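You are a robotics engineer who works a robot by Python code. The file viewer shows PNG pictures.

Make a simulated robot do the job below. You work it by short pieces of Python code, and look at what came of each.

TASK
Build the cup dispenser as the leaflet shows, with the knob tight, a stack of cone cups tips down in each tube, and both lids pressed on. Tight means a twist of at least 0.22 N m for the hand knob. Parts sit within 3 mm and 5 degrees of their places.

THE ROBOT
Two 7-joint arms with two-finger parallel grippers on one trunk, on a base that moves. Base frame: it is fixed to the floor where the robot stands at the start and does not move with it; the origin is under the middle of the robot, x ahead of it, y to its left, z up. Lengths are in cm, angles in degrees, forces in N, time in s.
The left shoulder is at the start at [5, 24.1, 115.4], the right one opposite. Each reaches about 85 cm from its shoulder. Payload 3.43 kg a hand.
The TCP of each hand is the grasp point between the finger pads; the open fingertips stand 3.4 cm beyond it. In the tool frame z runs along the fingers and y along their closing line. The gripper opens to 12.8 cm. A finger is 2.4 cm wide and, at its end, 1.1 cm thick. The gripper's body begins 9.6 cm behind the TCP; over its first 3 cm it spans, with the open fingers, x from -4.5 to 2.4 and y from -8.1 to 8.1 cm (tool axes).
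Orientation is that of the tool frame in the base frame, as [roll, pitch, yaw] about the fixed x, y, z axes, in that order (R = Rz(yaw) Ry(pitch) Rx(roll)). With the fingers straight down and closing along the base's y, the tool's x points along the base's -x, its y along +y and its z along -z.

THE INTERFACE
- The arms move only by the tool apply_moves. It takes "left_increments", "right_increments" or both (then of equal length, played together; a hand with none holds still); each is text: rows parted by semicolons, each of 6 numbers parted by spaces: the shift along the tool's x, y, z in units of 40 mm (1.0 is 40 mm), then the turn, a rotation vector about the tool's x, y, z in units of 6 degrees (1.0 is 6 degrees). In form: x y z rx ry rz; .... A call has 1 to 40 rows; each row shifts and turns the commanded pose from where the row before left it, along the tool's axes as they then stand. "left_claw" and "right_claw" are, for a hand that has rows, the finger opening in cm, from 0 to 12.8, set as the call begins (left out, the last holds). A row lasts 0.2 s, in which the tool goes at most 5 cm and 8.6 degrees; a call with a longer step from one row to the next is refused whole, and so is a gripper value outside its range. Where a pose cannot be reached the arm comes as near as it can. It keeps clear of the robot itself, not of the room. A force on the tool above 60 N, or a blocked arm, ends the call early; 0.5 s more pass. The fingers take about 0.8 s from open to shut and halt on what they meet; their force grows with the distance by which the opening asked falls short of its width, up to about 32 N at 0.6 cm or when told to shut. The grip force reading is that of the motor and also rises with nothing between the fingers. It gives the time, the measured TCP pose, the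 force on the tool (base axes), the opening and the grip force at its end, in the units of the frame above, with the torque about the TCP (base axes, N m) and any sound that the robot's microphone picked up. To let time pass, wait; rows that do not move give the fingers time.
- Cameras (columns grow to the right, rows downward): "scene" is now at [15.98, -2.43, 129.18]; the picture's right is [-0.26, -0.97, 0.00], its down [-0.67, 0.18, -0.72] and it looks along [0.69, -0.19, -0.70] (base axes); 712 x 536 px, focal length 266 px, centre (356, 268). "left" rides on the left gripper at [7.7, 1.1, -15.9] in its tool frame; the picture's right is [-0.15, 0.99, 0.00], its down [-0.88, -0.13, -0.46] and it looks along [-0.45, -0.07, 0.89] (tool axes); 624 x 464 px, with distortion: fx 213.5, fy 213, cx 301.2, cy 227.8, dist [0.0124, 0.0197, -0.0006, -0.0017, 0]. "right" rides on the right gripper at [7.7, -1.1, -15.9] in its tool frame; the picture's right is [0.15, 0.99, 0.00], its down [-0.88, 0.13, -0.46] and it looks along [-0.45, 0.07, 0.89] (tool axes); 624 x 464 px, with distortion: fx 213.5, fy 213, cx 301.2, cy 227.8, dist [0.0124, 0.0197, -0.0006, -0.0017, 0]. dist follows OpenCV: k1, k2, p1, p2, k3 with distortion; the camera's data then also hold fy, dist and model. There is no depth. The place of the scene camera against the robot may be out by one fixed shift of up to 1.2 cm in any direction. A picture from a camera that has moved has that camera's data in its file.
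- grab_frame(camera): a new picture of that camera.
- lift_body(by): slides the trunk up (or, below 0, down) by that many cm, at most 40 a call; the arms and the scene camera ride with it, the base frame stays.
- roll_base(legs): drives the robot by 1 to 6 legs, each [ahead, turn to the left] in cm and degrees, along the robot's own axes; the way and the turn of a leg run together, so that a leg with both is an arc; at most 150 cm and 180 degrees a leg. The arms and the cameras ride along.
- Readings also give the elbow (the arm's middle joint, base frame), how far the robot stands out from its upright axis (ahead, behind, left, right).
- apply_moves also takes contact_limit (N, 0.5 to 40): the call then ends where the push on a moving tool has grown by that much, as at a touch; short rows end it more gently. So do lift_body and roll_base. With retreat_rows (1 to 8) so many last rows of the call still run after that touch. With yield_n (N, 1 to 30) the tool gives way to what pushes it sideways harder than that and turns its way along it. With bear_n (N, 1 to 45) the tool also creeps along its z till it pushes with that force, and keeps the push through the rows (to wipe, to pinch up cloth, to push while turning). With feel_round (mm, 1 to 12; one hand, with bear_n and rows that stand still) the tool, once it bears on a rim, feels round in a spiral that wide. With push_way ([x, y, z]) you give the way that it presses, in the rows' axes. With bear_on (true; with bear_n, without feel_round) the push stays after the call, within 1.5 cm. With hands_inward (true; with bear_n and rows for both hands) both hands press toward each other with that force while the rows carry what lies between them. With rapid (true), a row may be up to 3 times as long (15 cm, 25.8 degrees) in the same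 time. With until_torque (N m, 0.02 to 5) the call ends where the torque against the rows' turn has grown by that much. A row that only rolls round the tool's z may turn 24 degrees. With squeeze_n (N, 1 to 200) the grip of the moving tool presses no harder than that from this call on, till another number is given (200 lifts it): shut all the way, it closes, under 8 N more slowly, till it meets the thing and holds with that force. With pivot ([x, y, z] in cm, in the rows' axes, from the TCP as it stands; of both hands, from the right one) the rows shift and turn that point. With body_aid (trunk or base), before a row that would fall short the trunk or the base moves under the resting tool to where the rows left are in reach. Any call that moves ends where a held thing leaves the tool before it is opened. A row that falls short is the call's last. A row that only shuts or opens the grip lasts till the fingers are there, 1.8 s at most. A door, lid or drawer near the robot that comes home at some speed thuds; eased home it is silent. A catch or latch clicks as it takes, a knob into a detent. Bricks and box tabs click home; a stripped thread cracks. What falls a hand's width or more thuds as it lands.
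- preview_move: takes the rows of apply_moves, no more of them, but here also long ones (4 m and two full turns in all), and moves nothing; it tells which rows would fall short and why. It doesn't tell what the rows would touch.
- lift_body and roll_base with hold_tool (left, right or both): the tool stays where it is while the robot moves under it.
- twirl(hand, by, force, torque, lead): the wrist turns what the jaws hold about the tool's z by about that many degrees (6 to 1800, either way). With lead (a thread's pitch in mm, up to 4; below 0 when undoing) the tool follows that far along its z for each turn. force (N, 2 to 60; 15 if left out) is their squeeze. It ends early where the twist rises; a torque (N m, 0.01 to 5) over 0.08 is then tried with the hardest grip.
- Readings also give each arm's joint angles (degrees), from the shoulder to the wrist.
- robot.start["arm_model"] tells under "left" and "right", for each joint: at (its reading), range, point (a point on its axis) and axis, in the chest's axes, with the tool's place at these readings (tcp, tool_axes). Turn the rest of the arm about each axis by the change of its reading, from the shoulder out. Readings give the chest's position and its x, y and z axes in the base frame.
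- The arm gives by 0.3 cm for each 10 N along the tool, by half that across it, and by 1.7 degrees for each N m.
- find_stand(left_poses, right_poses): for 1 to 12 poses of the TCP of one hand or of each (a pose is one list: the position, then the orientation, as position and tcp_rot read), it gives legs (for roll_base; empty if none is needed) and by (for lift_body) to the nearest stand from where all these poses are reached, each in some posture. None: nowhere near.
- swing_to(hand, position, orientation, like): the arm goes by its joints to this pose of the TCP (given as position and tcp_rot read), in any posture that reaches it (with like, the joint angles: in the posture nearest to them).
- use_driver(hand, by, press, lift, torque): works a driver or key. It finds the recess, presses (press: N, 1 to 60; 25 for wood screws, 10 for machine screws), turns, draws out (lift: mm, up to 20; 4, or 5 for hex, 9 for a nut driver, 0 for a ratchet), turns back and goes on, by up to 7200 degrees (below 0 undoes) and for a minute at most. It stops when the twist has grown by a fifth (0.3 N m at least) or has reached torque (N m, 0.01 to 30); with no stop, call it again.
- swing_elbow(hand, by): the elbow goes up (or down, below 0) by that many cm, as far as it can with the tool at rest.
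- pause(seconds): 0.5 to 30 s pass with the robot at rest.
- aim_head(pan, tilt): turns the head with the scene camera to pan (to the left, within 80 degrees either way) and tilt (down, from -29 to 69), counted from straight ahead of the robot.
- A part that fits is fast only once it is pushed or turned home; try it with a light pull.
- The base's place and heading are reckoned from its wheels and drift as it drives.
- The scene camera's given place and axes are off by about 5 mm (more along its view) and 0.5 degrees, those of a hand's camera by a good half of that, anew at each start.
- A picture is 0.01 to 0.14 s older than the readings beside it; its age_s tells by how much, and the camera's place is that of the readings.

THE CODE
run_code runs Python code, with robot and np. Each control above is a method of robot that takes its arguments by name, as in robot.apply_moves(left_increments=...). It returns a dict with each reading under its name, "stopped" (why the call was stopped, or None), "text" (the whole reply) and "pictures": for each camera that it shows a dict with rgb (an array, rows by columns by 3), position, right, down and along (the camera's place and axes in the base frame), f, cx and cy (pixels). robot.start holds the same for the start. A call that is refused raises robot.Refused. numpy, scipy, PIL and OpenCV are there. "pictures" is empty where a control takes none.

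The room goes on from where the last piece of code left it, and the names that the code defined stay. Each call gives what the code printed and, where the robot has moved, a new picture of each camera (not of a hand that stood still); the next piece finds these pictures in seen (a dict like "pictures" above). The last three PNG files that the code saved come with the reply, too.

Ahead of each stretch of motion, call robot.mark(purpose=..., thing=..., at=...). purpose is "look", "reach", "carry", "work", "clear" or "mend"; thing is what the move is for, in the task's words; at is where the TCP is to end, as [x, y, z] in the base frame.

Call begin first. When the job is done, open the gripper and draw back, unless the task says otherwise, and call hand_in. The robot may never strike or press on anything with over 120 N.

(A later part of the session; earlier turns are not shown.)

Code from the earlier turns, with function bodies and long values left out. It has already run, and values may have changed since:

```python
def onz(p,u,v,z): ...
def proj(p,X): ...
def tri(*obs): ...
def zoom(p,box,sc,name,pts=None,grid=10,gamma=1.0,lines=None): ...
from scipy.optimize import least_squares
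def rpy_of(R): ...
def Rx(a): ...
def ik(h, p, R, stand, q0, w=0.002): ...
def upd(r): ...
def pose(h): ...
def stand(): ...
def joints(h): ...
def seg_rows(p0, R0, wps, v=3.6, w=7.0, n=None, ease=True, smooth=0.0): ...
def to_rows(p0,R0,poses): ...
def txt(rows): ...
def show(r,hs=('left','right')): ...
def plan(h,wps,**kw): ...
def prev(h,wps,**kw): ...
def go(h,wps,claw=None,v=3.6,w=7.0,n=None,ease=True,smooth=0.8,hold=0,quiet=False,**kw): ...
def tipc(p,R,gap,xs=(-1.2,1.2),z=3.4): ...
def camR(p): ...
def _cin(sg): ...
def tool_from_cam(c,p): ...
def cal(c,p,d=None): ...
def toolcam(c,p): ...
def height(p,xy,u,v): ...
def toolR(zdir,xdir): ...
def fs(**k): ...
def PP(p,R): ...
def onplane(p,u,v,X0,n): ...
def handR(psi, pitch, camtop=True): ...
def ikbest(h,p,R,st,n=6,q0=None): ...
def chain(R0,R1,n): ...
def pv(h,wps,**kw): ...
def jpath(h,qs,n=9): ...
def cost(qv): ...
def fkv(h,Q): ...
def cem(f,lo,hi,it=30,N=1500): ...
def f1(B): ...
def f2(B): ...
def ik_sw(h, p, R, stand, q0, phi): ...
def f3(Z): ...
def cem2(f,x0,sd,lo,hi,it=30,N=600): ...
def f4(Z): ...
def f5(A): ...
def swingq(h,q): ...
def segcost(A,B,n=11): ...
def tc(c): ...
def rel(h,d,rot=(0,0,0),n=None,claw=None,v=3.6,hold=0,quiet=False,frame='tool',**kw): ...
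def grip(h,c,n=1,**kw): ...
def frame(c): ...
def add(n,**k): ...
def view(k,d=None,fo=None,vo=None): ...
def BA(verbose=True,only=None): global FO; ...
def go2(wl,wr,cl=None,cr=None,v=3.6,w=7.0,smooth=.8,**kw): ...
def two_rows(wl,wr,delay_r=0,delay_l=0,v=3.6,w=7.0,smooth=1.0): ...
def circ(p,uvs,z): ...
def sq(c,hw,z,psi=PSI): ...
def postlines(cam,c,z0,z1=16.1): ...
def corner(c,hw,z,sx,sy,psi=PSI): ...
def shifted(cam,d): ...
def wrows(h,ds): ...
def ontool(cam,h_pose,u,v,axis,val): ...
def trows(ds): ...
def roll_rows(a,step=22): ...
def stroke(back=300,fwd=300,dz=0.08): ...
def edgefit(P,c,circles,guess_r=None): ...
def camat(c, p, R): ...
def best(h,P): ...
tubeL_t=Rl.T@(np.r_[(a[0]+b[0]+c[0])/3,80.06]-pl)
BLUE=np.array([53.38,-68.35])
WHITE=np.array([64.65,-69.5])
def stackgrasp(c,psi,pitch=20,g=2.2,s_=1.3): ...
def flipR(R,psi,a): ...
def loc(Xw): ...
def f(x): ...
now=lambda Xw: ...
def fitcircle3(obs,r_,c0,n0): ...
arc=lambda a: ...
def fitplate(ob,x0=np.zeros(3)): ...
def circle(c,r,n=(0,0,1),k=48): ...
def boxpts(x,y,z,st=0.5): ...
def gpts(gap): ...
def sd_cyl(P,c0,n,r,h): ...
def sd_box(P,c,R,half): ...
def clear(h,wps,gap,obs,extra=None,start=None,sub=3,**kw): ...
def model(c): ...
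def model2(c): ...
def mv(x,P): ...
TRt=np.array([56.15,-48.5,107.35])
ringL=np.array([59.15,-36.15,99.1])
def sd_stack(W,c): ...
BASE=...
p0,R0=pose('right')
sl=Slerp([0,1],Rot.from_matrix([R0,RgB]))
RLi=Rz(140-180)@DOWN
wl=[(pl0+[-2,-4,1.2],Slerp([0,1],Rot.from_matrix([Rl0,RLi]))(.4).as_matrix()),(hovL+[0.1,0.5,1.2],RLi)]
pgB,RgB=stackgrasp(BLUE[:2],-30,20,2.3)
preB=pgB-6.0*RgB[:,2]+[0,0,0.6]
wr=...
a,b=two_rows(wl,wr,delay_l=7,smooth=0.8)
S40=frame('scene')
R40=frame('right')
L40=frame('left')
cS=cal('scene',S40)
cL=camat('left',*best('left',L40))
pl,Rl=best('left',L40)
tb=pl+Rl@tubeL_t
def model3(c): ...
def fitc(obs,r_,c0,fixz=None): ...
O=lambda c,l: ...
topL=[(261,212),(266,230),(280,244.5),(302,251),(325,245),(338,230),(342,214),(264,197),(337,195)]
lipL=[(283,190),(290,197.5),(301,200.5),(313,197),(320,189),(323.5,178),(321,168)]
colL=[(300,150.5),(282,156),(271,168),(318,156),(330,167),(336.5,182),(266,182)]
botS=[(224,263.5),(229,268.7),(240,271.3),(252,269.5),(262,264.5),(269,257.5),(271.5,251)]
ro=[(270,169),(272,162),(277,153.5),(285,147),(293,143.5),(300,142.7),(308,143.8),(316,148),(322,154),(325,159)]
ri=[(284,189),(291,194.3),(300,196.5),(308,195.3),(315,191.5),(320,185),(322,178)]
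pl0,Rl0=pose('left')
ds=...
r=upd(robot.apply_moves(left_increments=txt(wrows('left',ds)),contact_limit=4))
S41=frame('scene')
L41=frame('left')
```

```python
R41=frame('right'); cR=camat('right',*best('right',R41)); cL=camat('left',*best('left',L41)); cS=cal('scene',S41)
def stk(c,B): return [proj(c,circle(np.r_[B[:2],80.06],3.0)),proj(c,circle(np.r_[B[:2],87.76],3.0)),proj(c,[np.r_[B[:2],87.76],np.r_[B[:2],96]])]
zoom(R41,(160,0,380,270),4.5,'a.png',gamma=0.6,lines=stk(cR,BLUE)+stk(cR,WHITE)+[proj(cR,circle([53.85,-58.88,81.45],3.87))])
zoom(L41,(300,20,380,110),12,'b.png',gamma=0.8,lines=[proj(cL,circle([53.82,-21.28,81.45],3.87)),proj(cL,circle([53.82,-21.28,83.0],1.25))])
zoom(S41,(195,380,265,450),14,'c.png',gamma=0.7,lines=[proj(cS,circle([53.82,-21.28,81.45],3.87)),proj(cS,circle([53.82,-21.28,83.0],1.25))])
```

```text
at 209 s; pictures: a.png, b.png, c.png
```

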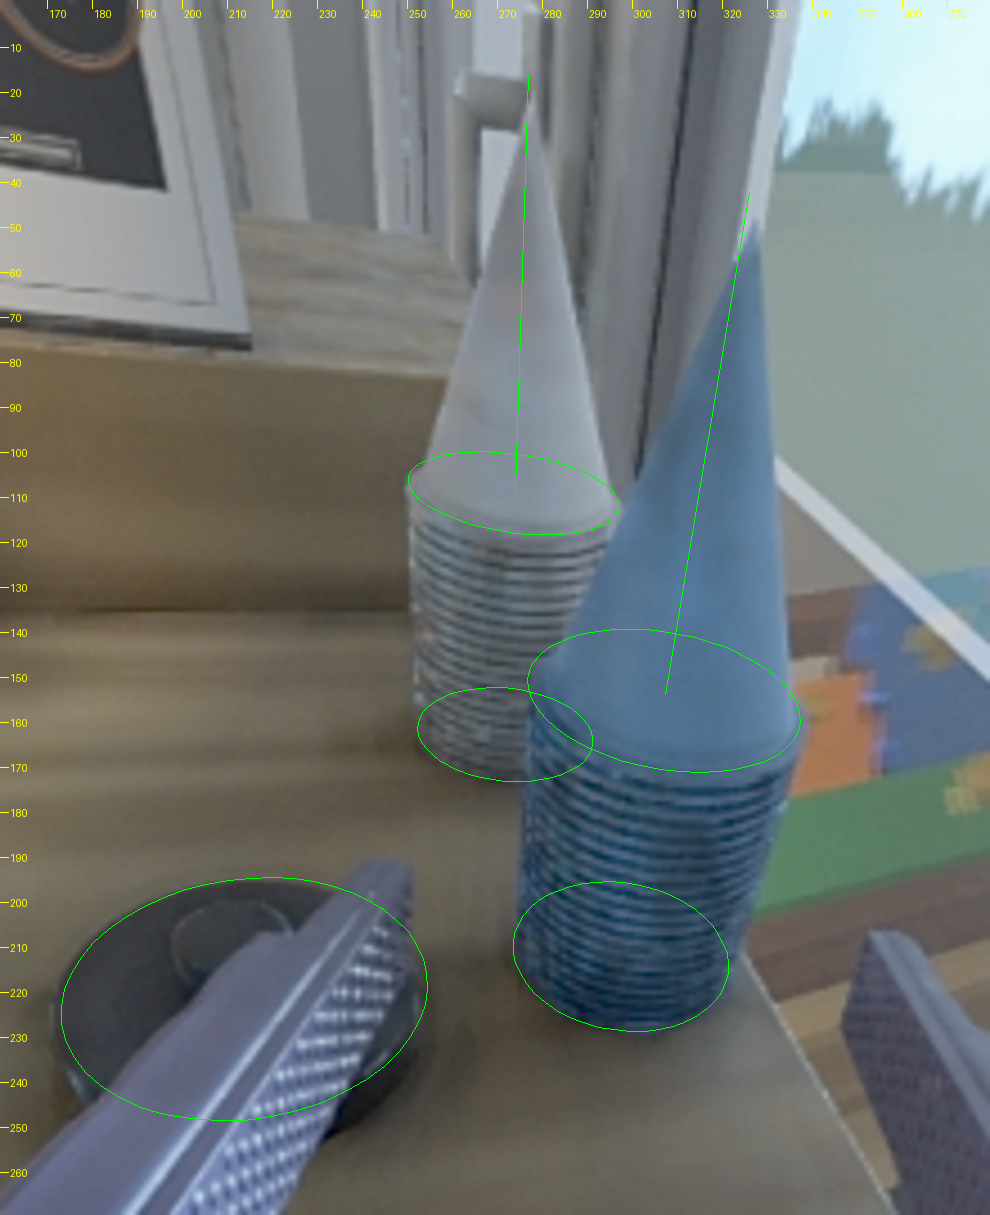

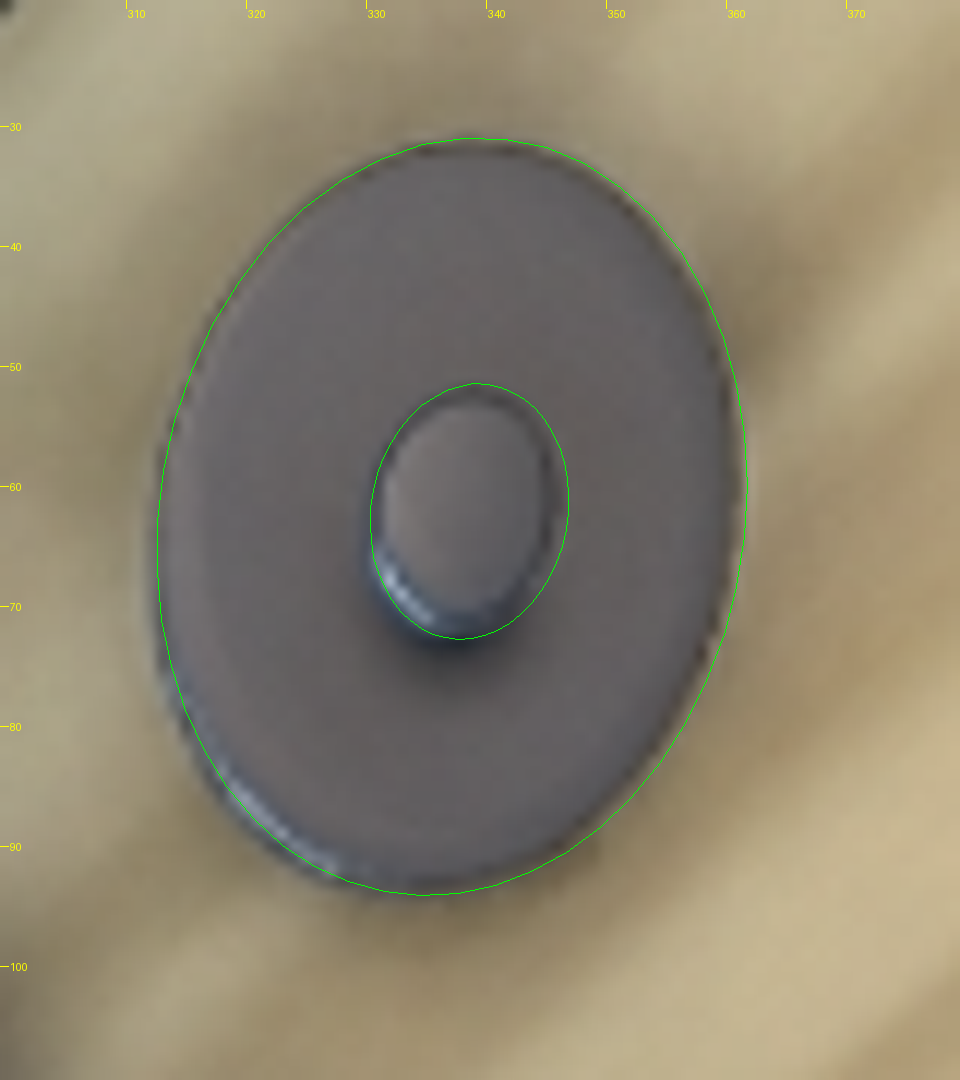

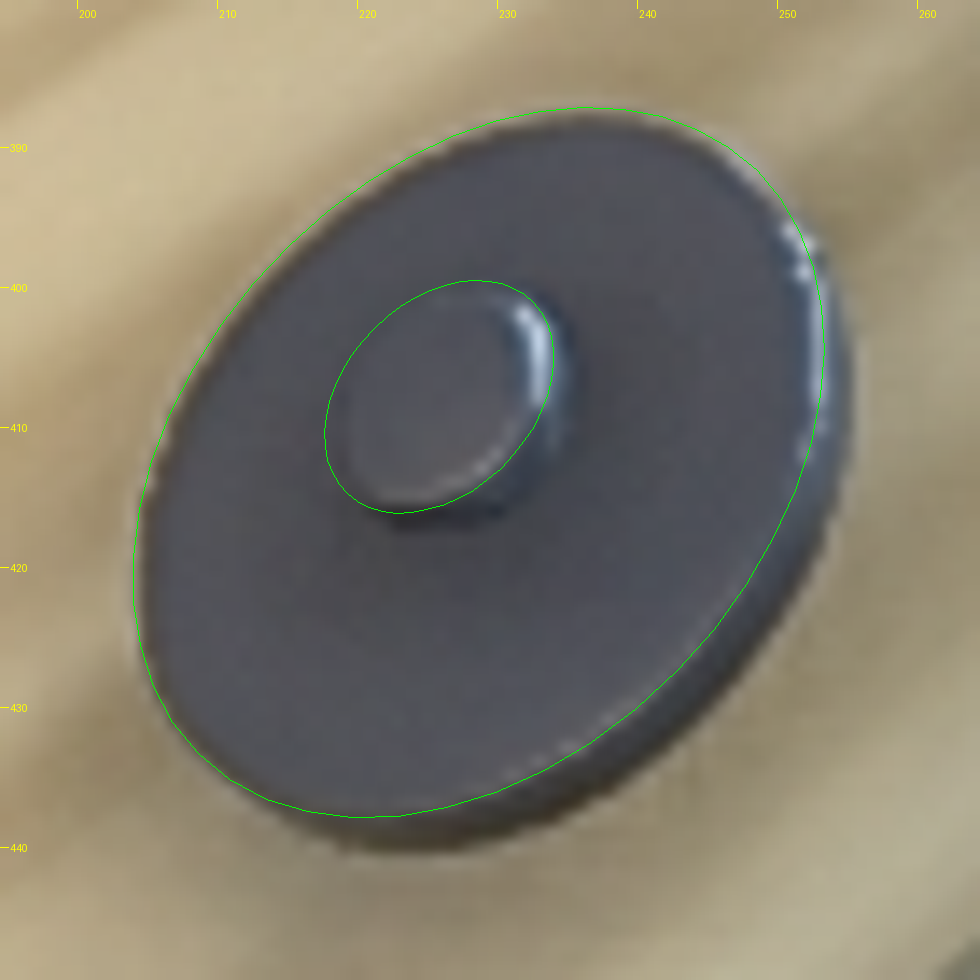

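```python
BLUE=np.array([53.35,-68.4]); TLt=np.array([59.2,-36.15,107.3])
BASE['tubeL']=lambda W:sd_cyl(W,np.r_[TLt[:2],95.3],(0,0,1),3.5,12.1)
pgB,RgB=stackgrasp(BLUE,-30,20,2.3)
pl0,Rl0=pose('left')
wl=[(pl0+[0,0,6.0],Rl0)]; wr=[(pgB-2.2*RgB[:,2]+[0,0,0.1],RgB),(pgB,RgB)]
print(clear('right',wr,7.4,BASE,v=1.2,smooth=0.5)); print(clear('left',wl,8.3,BASE,v=2.2))
a=[np.zeros(6)]*4+plan('left',wl,v=2.2); b=plan('right',wr,v=1.1,smooth=0.5); n=max(len(a),len(b)); a+=[np.zeros(6)]*(n-len(a)); b=[np.zeros(6)]*(n-len(b))+b; print(n)
robot.mark(purpose='reach',thing='blue cup stack (left hand lets go of the left tube)',at=pgB.tolist())
r=upd(robot.apply_moves(left_increments=txt(a),right_increments=txt(b),left_claw=8.3,right_claw=7.4,squeeze_n=12)); show(r)
S42=frame('scene');R42=frame('right');L42=frame('left')
cR=camat('right',*best('right',R42))
zoom(R42,(180,20,420,300),4,'a.png',gamma=0.6,lines=stk(cR,BLUE)+[proj(cR,circle([53.85,-58.88,81.45],3.87))])
zoom(S42,(200,170,440,330),5,'b.png',gamma=0.7)
```

```text
(8, [((0.18, 8), ('f-', 'lidR')), ((0.65, 6), ('f+', 'blue')), ((0.65, 6), ('f-', 'blue')), ((0.73, 8), ('f+', 'table')), ((0.73, 8), ('f-', 'table')), ((2.07, 8), ('body', 'table')), ((2.64, 6), ('body', 'handle'))])
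(5, [((0.42, 1), ('f-', 'knob')), ((0.57, 1), ('f-', 'tubeL')), ((0.72, 1), ('f+', 'tubeL'))])
9
t 213.2 stopped: None
left [59.3, -36.09, 113.75] [179.9, 0.0, 140.1] F [0.5, 0.8, 0.6] T [-0.01, 0.01, 0.0] gap 8.32 0.0 q [117.4, 11.7, -91.4, 66.6, -66.8, 104.2, -127.0] elb [58.85, -7.13, 129.45]
right [51.59, -67.55, 83.12] [-179.7, -70.1, -30.6] F [-0.8, -1.0, -0.1] T [0.02, 0.03, 0.04] gap 7.52 0.1 q [69.6, 51.6, -109.0, 100.5, -22.2, -47.6, -65.6] elb [8.18, -64.11, 107.17]
   left joints allow a turn about the tool's z of : [40.0, -320.0]
   right joints allow a turn about the tool's z of : [360.0, -130.0]
   stops so far : 1, the hardest at 65 N
   stand [15.99, -11.12, -35.6] [15.95, -11.4, 115.27]
at 213 s; pictures: scene, right, left, a.png, b.png
```

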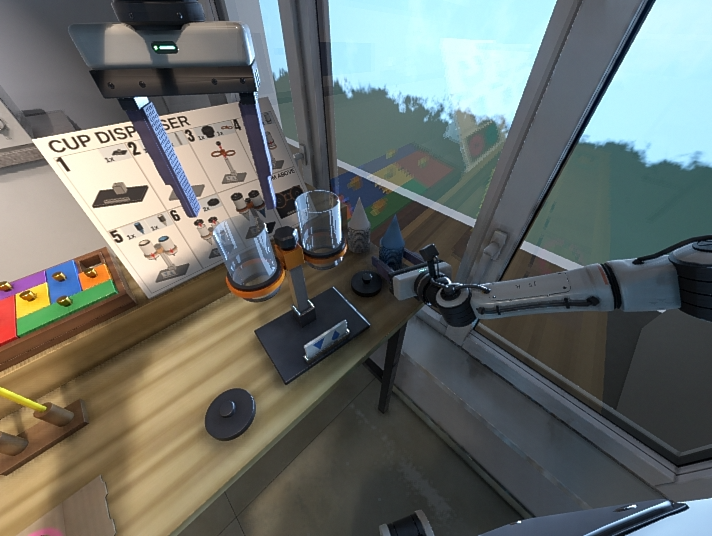

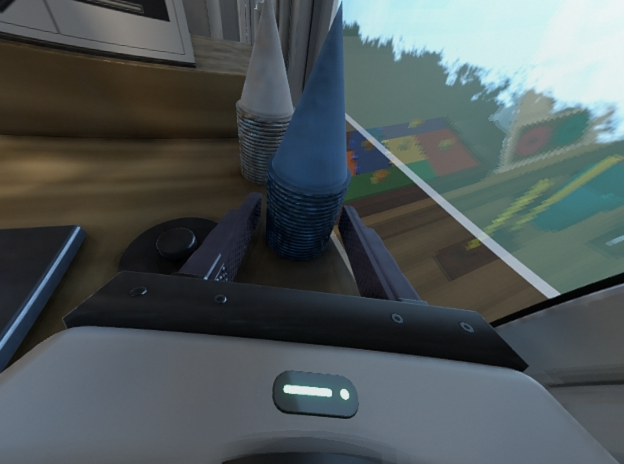

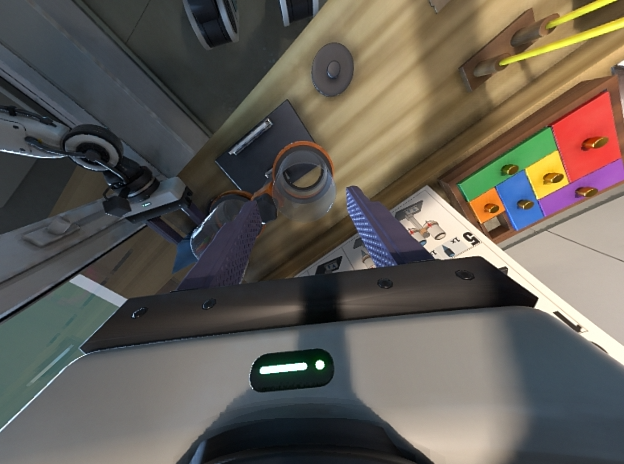

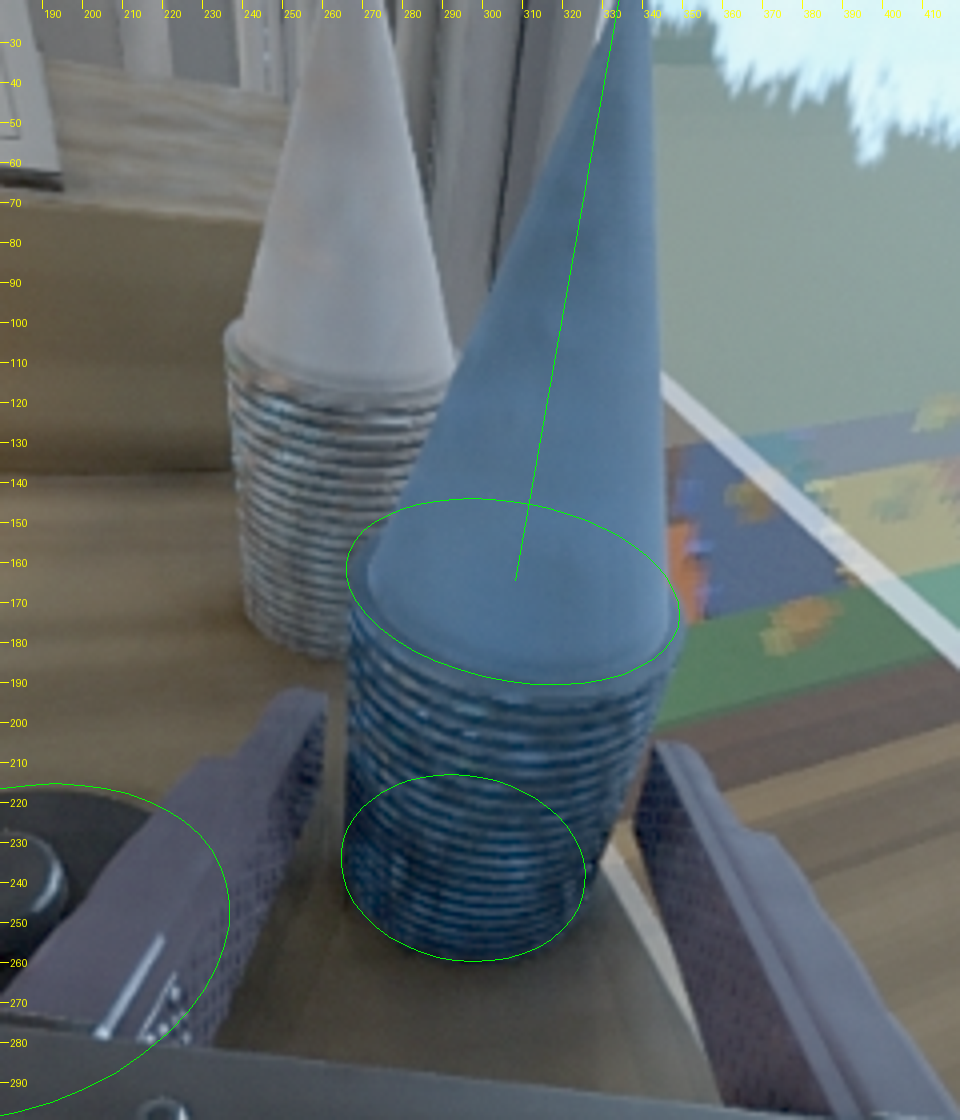

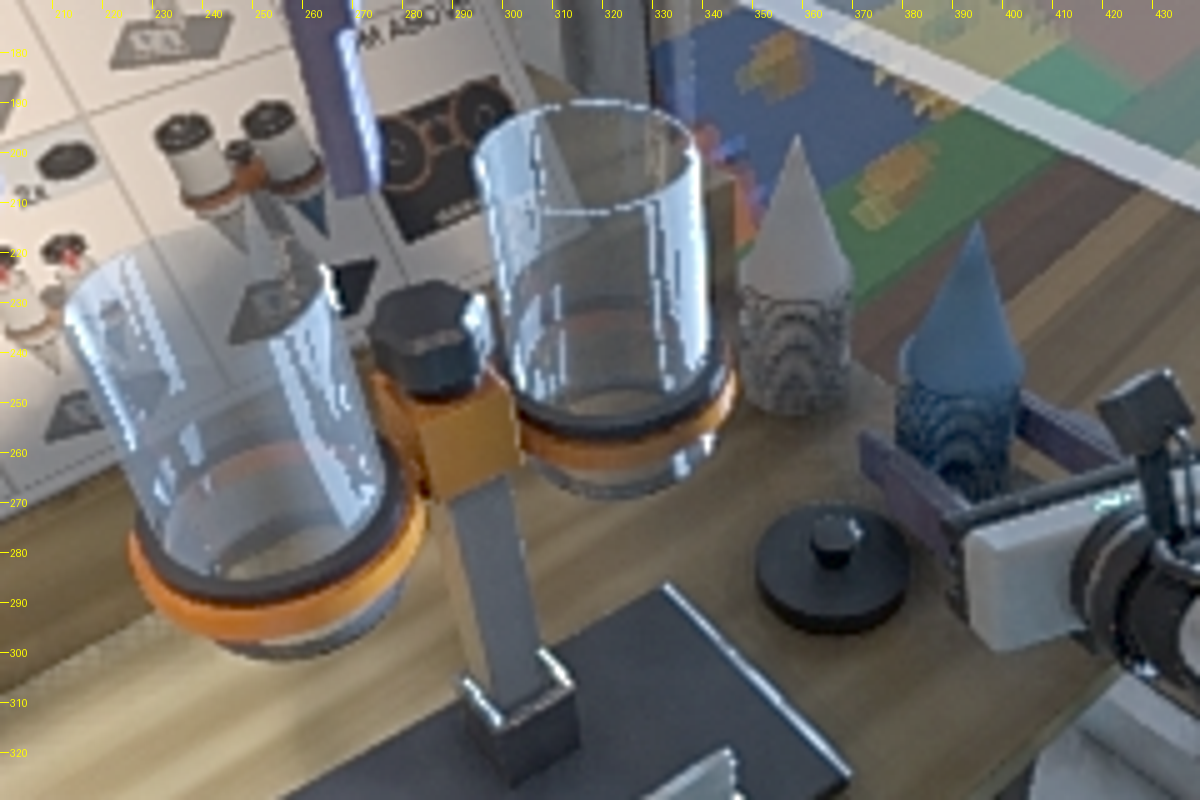

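```python
LIDL=np.array([53.82,-21.28]); LIDR=np.array([53.85,-58.88])
pl0,Rl0=pose('left')
wl=[(np.array([57.0,-28.5,114.0]),RLi),(np.array([54.2,-22.0,108]),RLi),(np.r_[LIDL,88.0],RLi)]
print(clear('left',wl+[(np.r_[LIDL,85.0],RLi)],8.3,BASE,smooth=1.0)); print(pv('left',wl+[(np.r_[LIDL,85.0],RLi)],smooth=1.0))
a=plan('left',wl,smooth=1.0); b=[np.zeros(6)]*len(a)
robot.mark(purpose='reach',thing='left lid (right hand grips the blue cup stack)',at=wl[-1][0].tolist())
r=upd(robot.apply_moves(left_increments=txt(a),right_increments=txt(b),left_claw=4.6,right_claw=0,squeeze_n=11)); show(r)
S43=frame('scene');R43=frame('right');L43=frame('left')
cR=camat('right',*best('right',R43)); cL=camat('left',*best('left',L43))
zoom(R43,(180,0,420,300),3.5,'a.png',gamma=0.6,lines=stk(cR,BLUE))
zoom(L43,(240,130,370,250),8,'b.png',gamma=0.8,lines=[proj(cL,circle(np.r_[LIDL,81.45],3.87)),proj(cL,circle(np.r_[LIDL,83.0],1.25))])
```

```text
(14, [((1.54, 14), ('f+', 'table')), ((1.54, 14), ('f-', 'table')), ((2.87, 3), ('f-', 'tubeL'))])
(14, 'every row is in reach')
t 216.2 stopped: None
left [54.02, -21.31, 88.09] [-179.8, 0.0, 139.6] F [0.6, 0.0, -0.2] T [0.03, 0.0, -0.04] gap 4.73 0.0 q [98.0, 40.2, -105.8, 121.3, -90.2, 77.7, -104.6] elb [64.79, 5.85, 118.08]
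right [51.63, -67.53, 83.09] [-179.6, -70.1, -30.5] F [-0.9, 0.5, -0.1] T [0.01, -0.01, 0.0] gap 6.09 8.8 q [69.7, 51.7, -109.0, 100.6, -22.1, -47.5, -65.7] elb [8.49, -64.01, 107.09]
   left joints allow a turn about the tool's z of : [60.0, -270.0]
   right joints allow a turn about the tool's z of : [360.0, -130.0]
   stops so far : 1, the hardest at 65 N
   stand [15.99, -11.12, -35.6] [15.98, -11.45, 115.07]
at 216 s; pictures: scene, right, left, a.png, b.png
```

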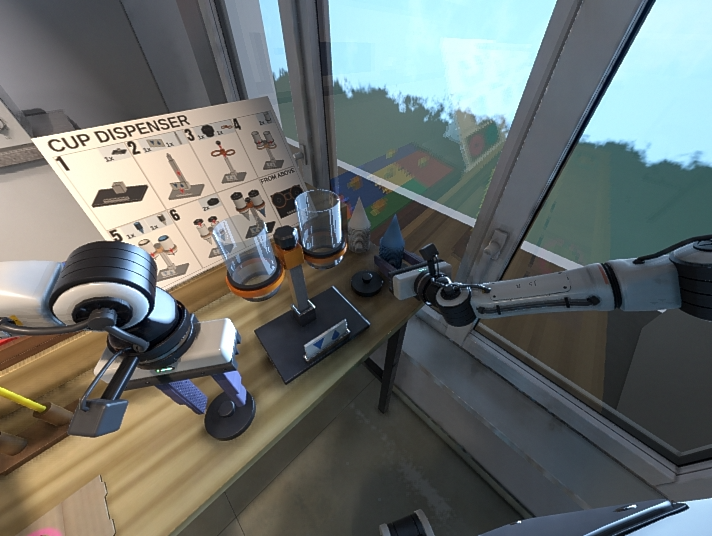

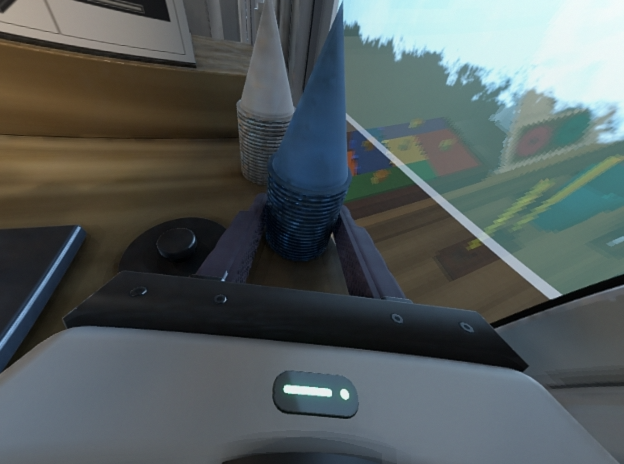

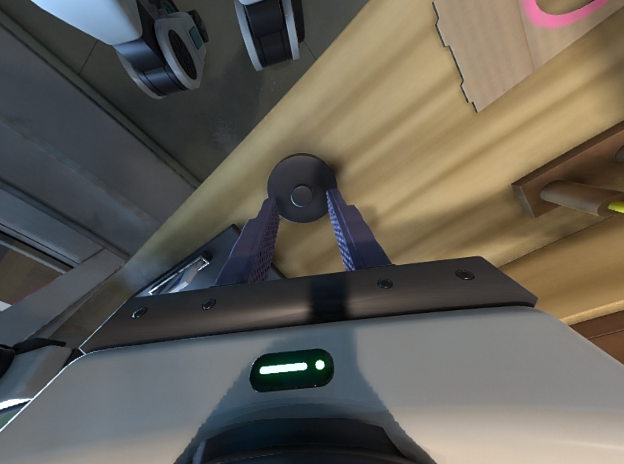

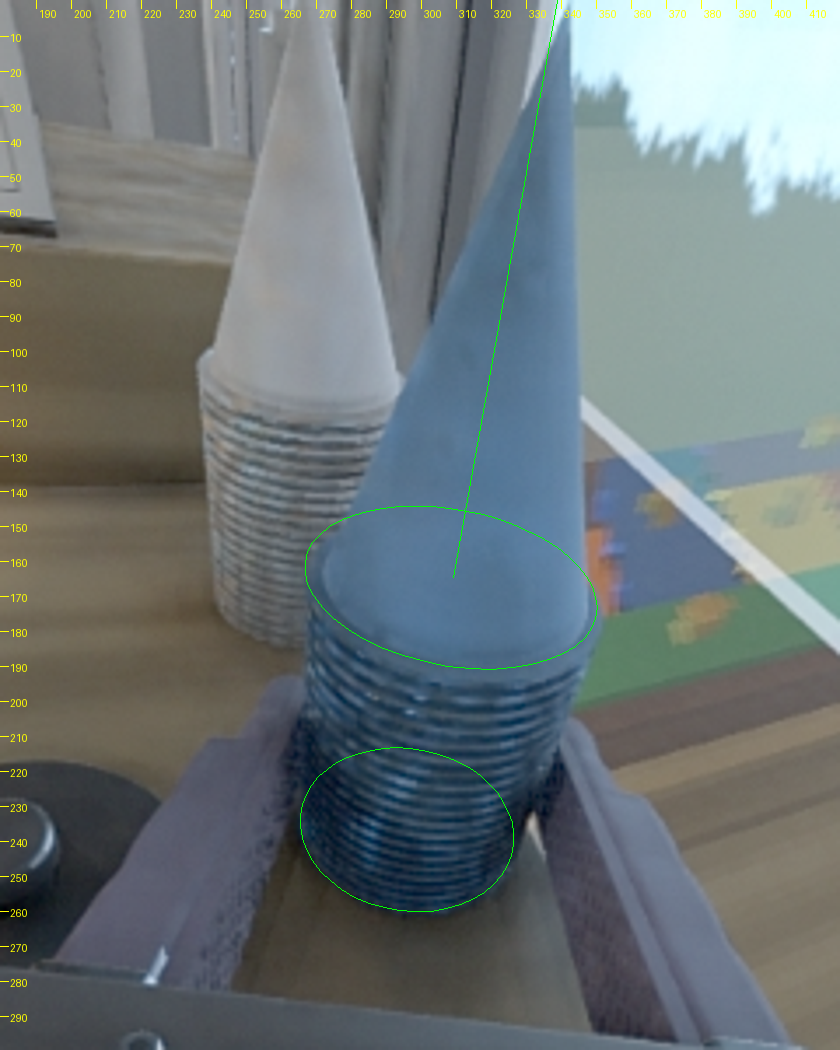

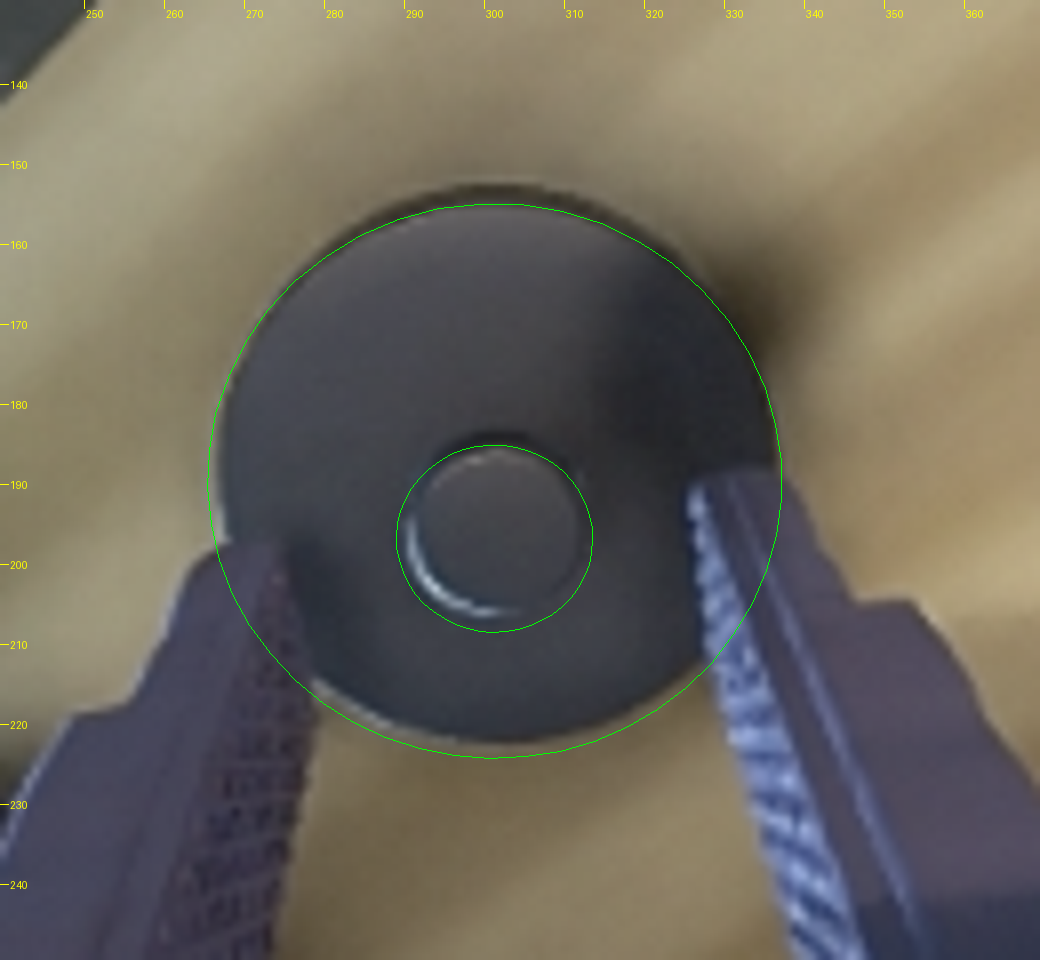

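```python
cL41=camat('left',*(lambda a:(a[0],a[1]))(tool_from_cam('left',L41)))
print(tri((cL,301.3,196.0),(cL41,338.5,62),(cS,226,408)))
lt=[(266.7,188),(279,214),(290,220.3),(302,222.3),(315,219.8),(327,211.5),(336.8,186),(270,172),(283,159.3),(301,154.7),(319,159.5),(332,172)]
for z in(81.0,81.2,81.45): print(z,circ(cL,lt,z))
pr0,Rr0=best('right',R43)
sB0=Rr0.T@(np.r_[BLUE,80.06]-pr0); sBax=Rr0.T@[0,0,1.]; print('stack base in tool',sB0,sBax)
def stackpts(b,ax):
    return np.vstack([circle(b+ax*z,r_,ax,24) for z,r_ in [(0,3.05),(2,3.05),(4,3.05),(6,3.05),(7.7,3.05),(9,2.4),(11,1.7),(13,1),(14.5,.5),(15.7,.05)]])
HB=stackpts(sB0,sBax); gB=sB0+2.3*sBax
def gw(gc,psi,a,g_t):
    R=flipR(handR(psi,20),psi,a); return np.array(gc,float)-R@g_t,R
TRt=np.array([56.15,-48.1,107.35])
wr1=[gw((53.0,-68.0,88.5),-30,0,gB)]
wr2=[gw((51.5,-65,98),-29,12,gB),gw((50.5,-61,109),-27,50,gB),gw((51,-57.5,117.5),-24,95,gB),gw((53.5,-52.5,122),-22,140,gB),gw(np.r_[TRt[:2],122.6],-20,180,gB)]
O2={k:v for k,v in BASE.items() if k!='blue'}
print(clear('right',wr1+wr2,6.1,O2,extra=HB,smooth=1.5,w=8))
ins=gw(np.r_[TRt[:2],109.7],-20,180,gB)
print(clear('right',[ins],6.1,O2,start=wr2[-1]))
print(pv('right',wr1+wr2+[ins],smooth=1.5,w=8))
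q=np.array(joints('right'),float)
for p_,R_ in wr1+wr2+[ins]:
    q,e,pts=ik('right',p_,R_,(15.99,-11.3,-35.6,115.1),q); print(q.round(0),round(e,2),pts[3].round(0),pts[5].round(0))
```

```text
(array([ 53.83, -21.23,  82.85]), [0.06, 0.06, 0.03])
81.0 (array([ 53.82, -21.26]), 3.84, 0.07)
81.2 (array([ 53.78, -21.21]), 3.81, 0.07)
81.45 (array([ 53.73, -21.15]), 3.76, 0.07)
stack base in tool [-2.35 -0.09  2.82] [ 0.94 -0.   -0.34]
(28, [((-0.14, 1), ('held', 'table')), ((0.55, 1), ('f-', 'lidR')), ((0.73, 1), ('f+', 'table')), ((0.75, 1), ('f-', 'table')), ((1.78, 27), ('held', 'tubeR')), ((2.05, 1), ('body', 'table')), ((2.5, 2), ('held', 'lidR')), ((2.55, 1), ('body', 'handle'))])
(6, [((0.13, 6), ('f-', 'tubeR')), ((0.22, 6), ('f+', 'tubeR'))])
(32, 'every row is in reach')
[  78.   56. -109.  109.  -12.  -48.  -74.] 0.0 [  6. -65. 111.] [ 32. -56.  97.]
[  88.   65. -105.  123.    4.  -46.  -77.] 0.0 [  2. -65. 114.] [ 30. -55. 107.]
[ 94.  75. -95. 129.  22. -31. -57.] 0.0 [ -3. -63. 116.] [ 26. -56. 115.]
[ 78.  76. -73. 130.  10. -23.  -6.] 0.0 [ -4. -63. 114.] [ 25. -56. 117.]
[ 54.  56. -50. 134.  -9. -42.  35.] 0.0 [  5. -63. 105.] [ 29. -49. 115.]
[ 44.  26. -46. 132. -25. -60.  56.] 0.0 [ 16. -56.  95.] [ 34. -40. 114.]
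[ 26.  30. -52. 125. -55. -47.  78.] 0.0 [  8. -53.  91.] [ 34. -40. 101.]
at 216 s; pictures: scene
```

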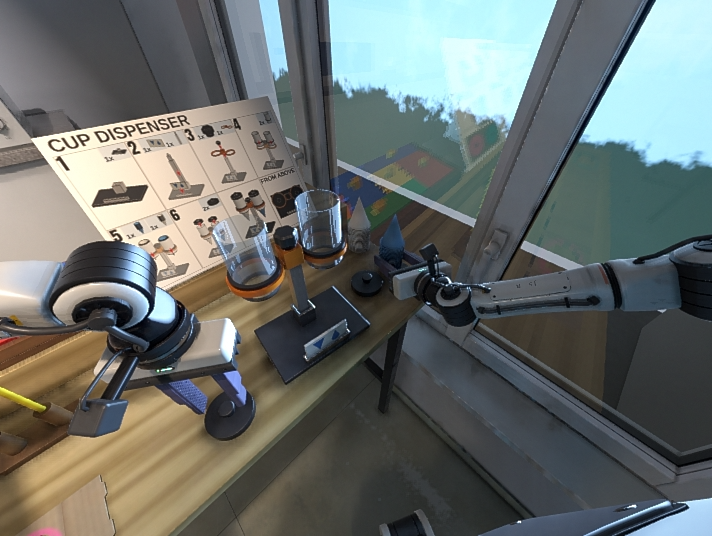

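```python
LIDL=np.array([53.81,-21.24]); plb,Rlb=best('left',L43); print(plb,rpy_of(Rlb))
d=np.r_[LIDL,84.75]-plb; print(d)
a=wrows('left',[d*x for x in(.15,.3,.3,.17,.08)])
b=plan('right',wr1,n=5,smooth=0)
robot.mark(purpose='carry',thing='blue cup stack (left hand reaches the left lid)',at=wr2[-1][0].tolist())
r=upd(robot.apply_moves(left_increments=txt(a),right_increments=txt(b))); show(r)
S44=frame('scene');R44=frame('right');L44=frame('left')
cR=camat('right',*best('right',R44)); cL=camat('left',*best('left',L44))
def heldlines(h,b,ax):
    c=tc(h); return [proj(c,circle(b,3.05,ax)),proj(c,circle(b+7.7*ax,3.05,ax)),proj(c,[b+7.7*ax,b+15.6*ax])]
zoom(R44,(180,0,420,300),3.5,'a.png',gamma=0.6,lines=heldlines('right',sB0,sBax))
zoom(L44,(240,150,370,270),8,'b.png',gamma=0.7,lines=[proj(cL,circle(np.r_[LIDL,81.15],3.83)),proj(cL,circle(np.r_[LIDL,82.85],1.2))])
```

```text
[ 53.99 -21.38  88.05] [-179.83   -0.    139.66]
[-0.18  0.14 -3.3 ]
t 217.9 stopped: None
left [53.85, -21.11, 84.92] [-179.9, 0.0, 139.7] F [0.4, 0.5, 0.9] T [-0.04, 0.02, 0.0] gap 4.73 0.1 q [94.1, 39.6, -108.3, 120.8, -95.3, 74.9, -103.4] elb [65.23, 5.53, 116.58]
right [51.41, -67.1, 89.5] [-179.5, -70.1, -30.6] F [-0.6, 0.2, 0.3] T [-0.02, 0.01, -0.03] gap 6.09 9.1 q [78.1, 56.0, -109.6, 109.4, -12.0, -49.0, -73.6] elb [6.83, -64.55, 110.77]
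   left joints allow a turn about the tool's z of : [70.0, -270.0]
   right joints allow a turn about the tool's z of : [360.0, -120.0]
   stops so far : 1, the hardest at 65 N
   stand [15.99, -11.12, -35.6] [16.0, -11.45, 115.27]
at 218 s; pictures: scene, right, left, a.png, b.png
```

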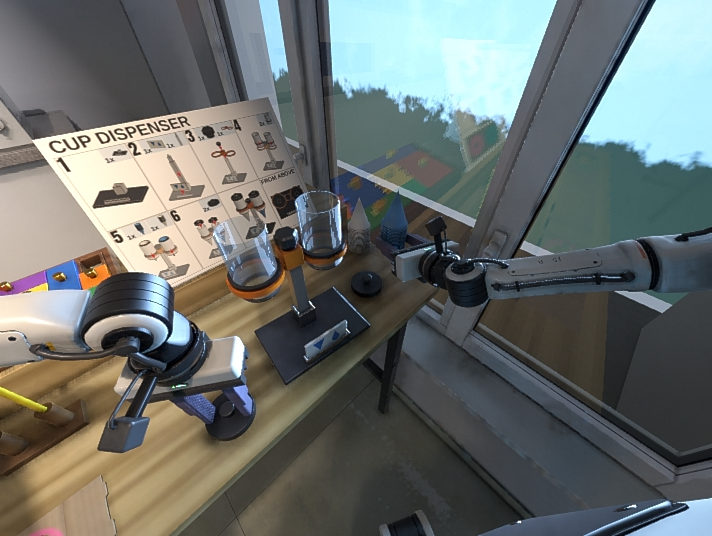

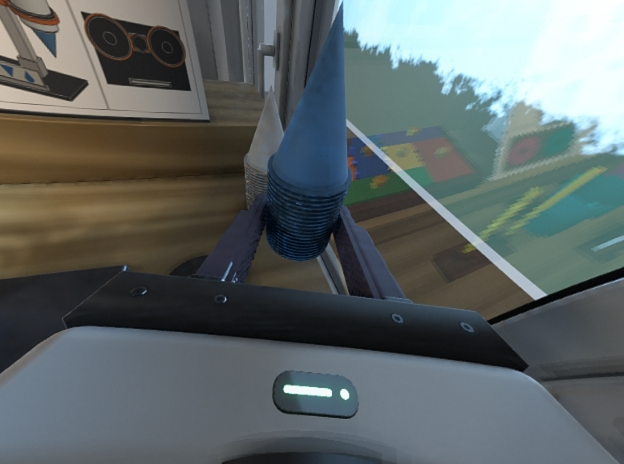

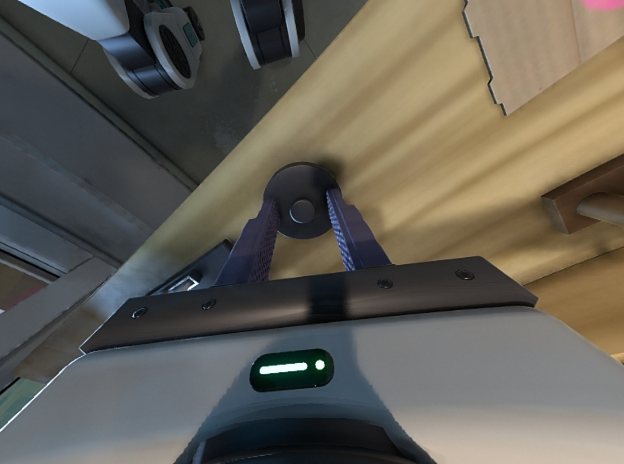

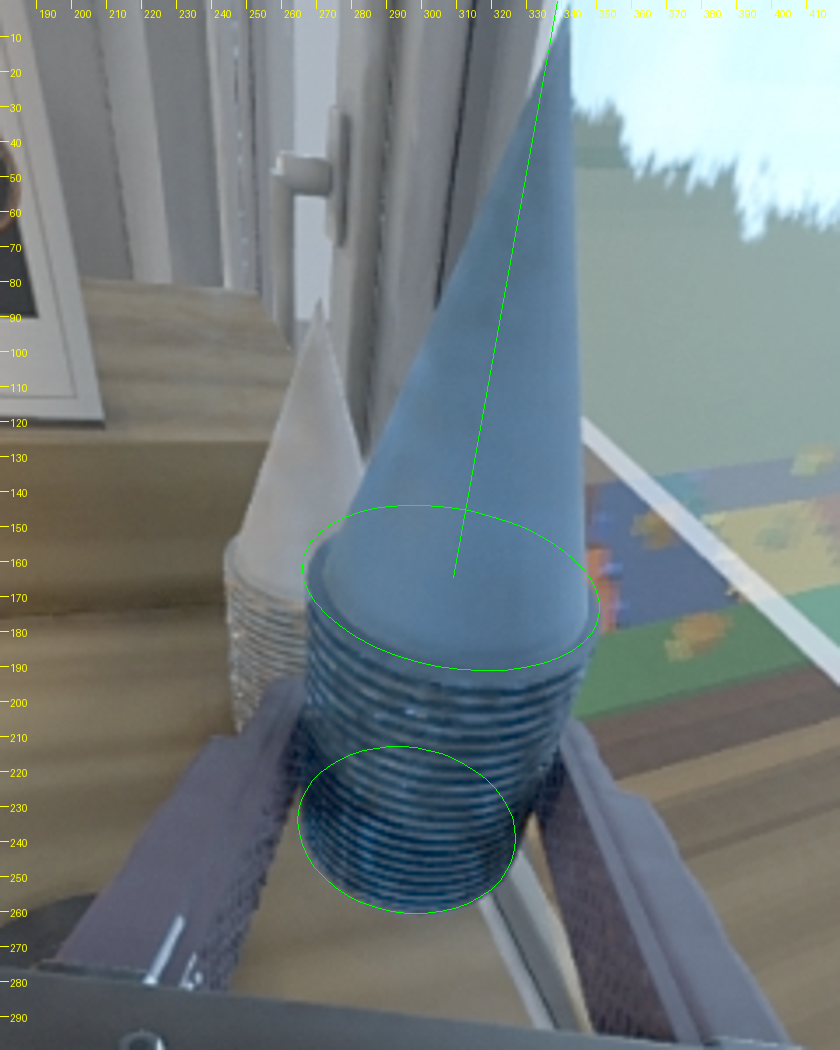

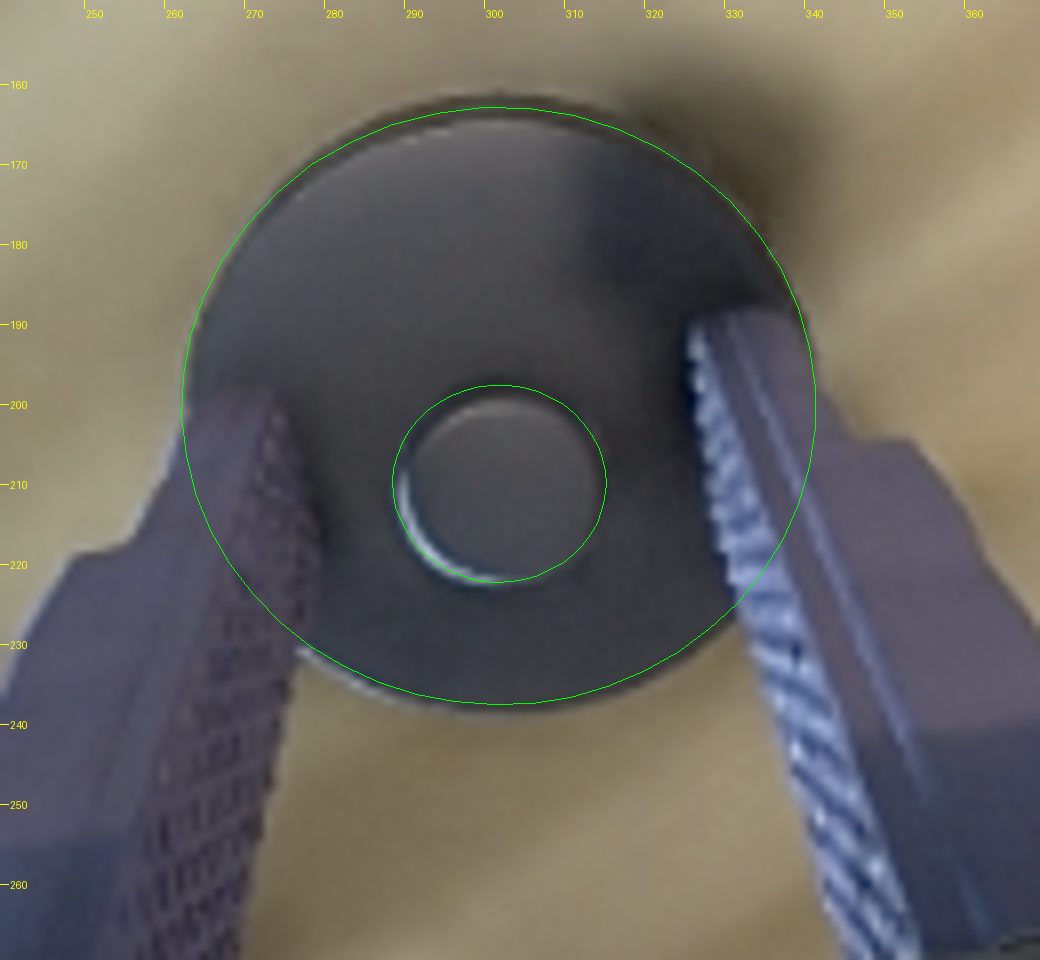

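```python
pl0,Rl0=pose('left')
WAITL=np.array([60.5,-15.5,113.0])
wl=[(pl0+[0.1,0.3,6],RLi),(np.array([57.5,-17.5,104]),RLi),(WAITL,RLi)]
print(clear('left',wl,2.5,BASE,smooth=1.0))
a=[np.zeros(6)]*8+plan('left',wl,v=2.6,smooth=1.0); b=plan('right',wr2,w=7.6,smooth=1.5)
n=max(len(a),len(b)); print(len(a),len(b)); a+=[np.zeros(6)]*(n-len(a)); b+=[np.zeros(6)]*(n-len(b))
print(np.abs(np.array(b)[:,3:]).max()*6, np.linalg.norm(np.array(b)[:,3:],axis=1).max()*6)
robot.mark(purpose='carry',thing='blue cup stack (left hand picks up the left lid)',at=wr2[-1][0].tolist())
r=upd(robot.apply_moves(left_increments=txt(a),right_increments=txt(b),left_claw=0)); show(r)
S45=frame('scene');R45=frame('right');L45=frame('left')
cS=cal('scene',S45); cR=camat('right',*best('right',R45)); cL=camat('left',*best('left',L45))
zoom(R45,(180,0,420,300),3.5,'a.png',gamma=0.6,lines=heldlines('right',sB0,sBax)+[proj(cR,circle(TRt,3.5))])
pr,Rr=best('right',R45); sb=pr+Rr@sB0; sa=Rr@sBax; print(sb,sa,sb+15.6*sa)
zoom(S45,(200,60,440,330),4,'b.png',gamma=0.7,lines=[proj(cS,circle(TRt,3.5)),proj(cS,circle(sb+7.7*sa,3.05,sa)),proj(cS,[sb+7.7*sa,sb+15.6*sa])])
```

```text
(11, [((1.46, 1), ('f+', 'table')), ((1.46, 1), ('f-', 'table'))])
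22 27
7.164534865533504 7.503291008163629
t 223.6 stopped: None
left [60.29, -15.56, 112.97] [180.0, 0.0, 140.0] F [-0.5, -0.5, -0.3] T [-0.01, -0.03, -0.05] gap 2.3 9.0 q [122.9, 49.8, -90.3, 106.7, -61.6, 106.9, -123.3] elb [61.53, 13.09, 127.03]
right [54.46, -47.19, 121.63] [-0.9, 69.9, -20.8] F [1.0, 0.5, -0.8] T [0.03, 0.0, 0.02] gap 6.09 9.1 q [48.4, 29.3, -51.4, 132.5, -26.6, -62.1, 61.9] elb [15.47, -57.83, 97.69]
   left joints allow a turn about the tool's z of : [50.0, -310.0]
   right joints allow a turn about the tool's z of : [130.0, -320.0]
   stops so far : 1, the hardest at 65 N
   stand [15.99, -11.12, -35.6] [15.91, -11.6, 115.14]
[ 56.17 -47.86 124.9 ] [ 0.   -0.01 -1.  ] [ 56.19 -47.98 109.3 ]
at 224 s; pictures: scene, right, left, a.png, b.png
```

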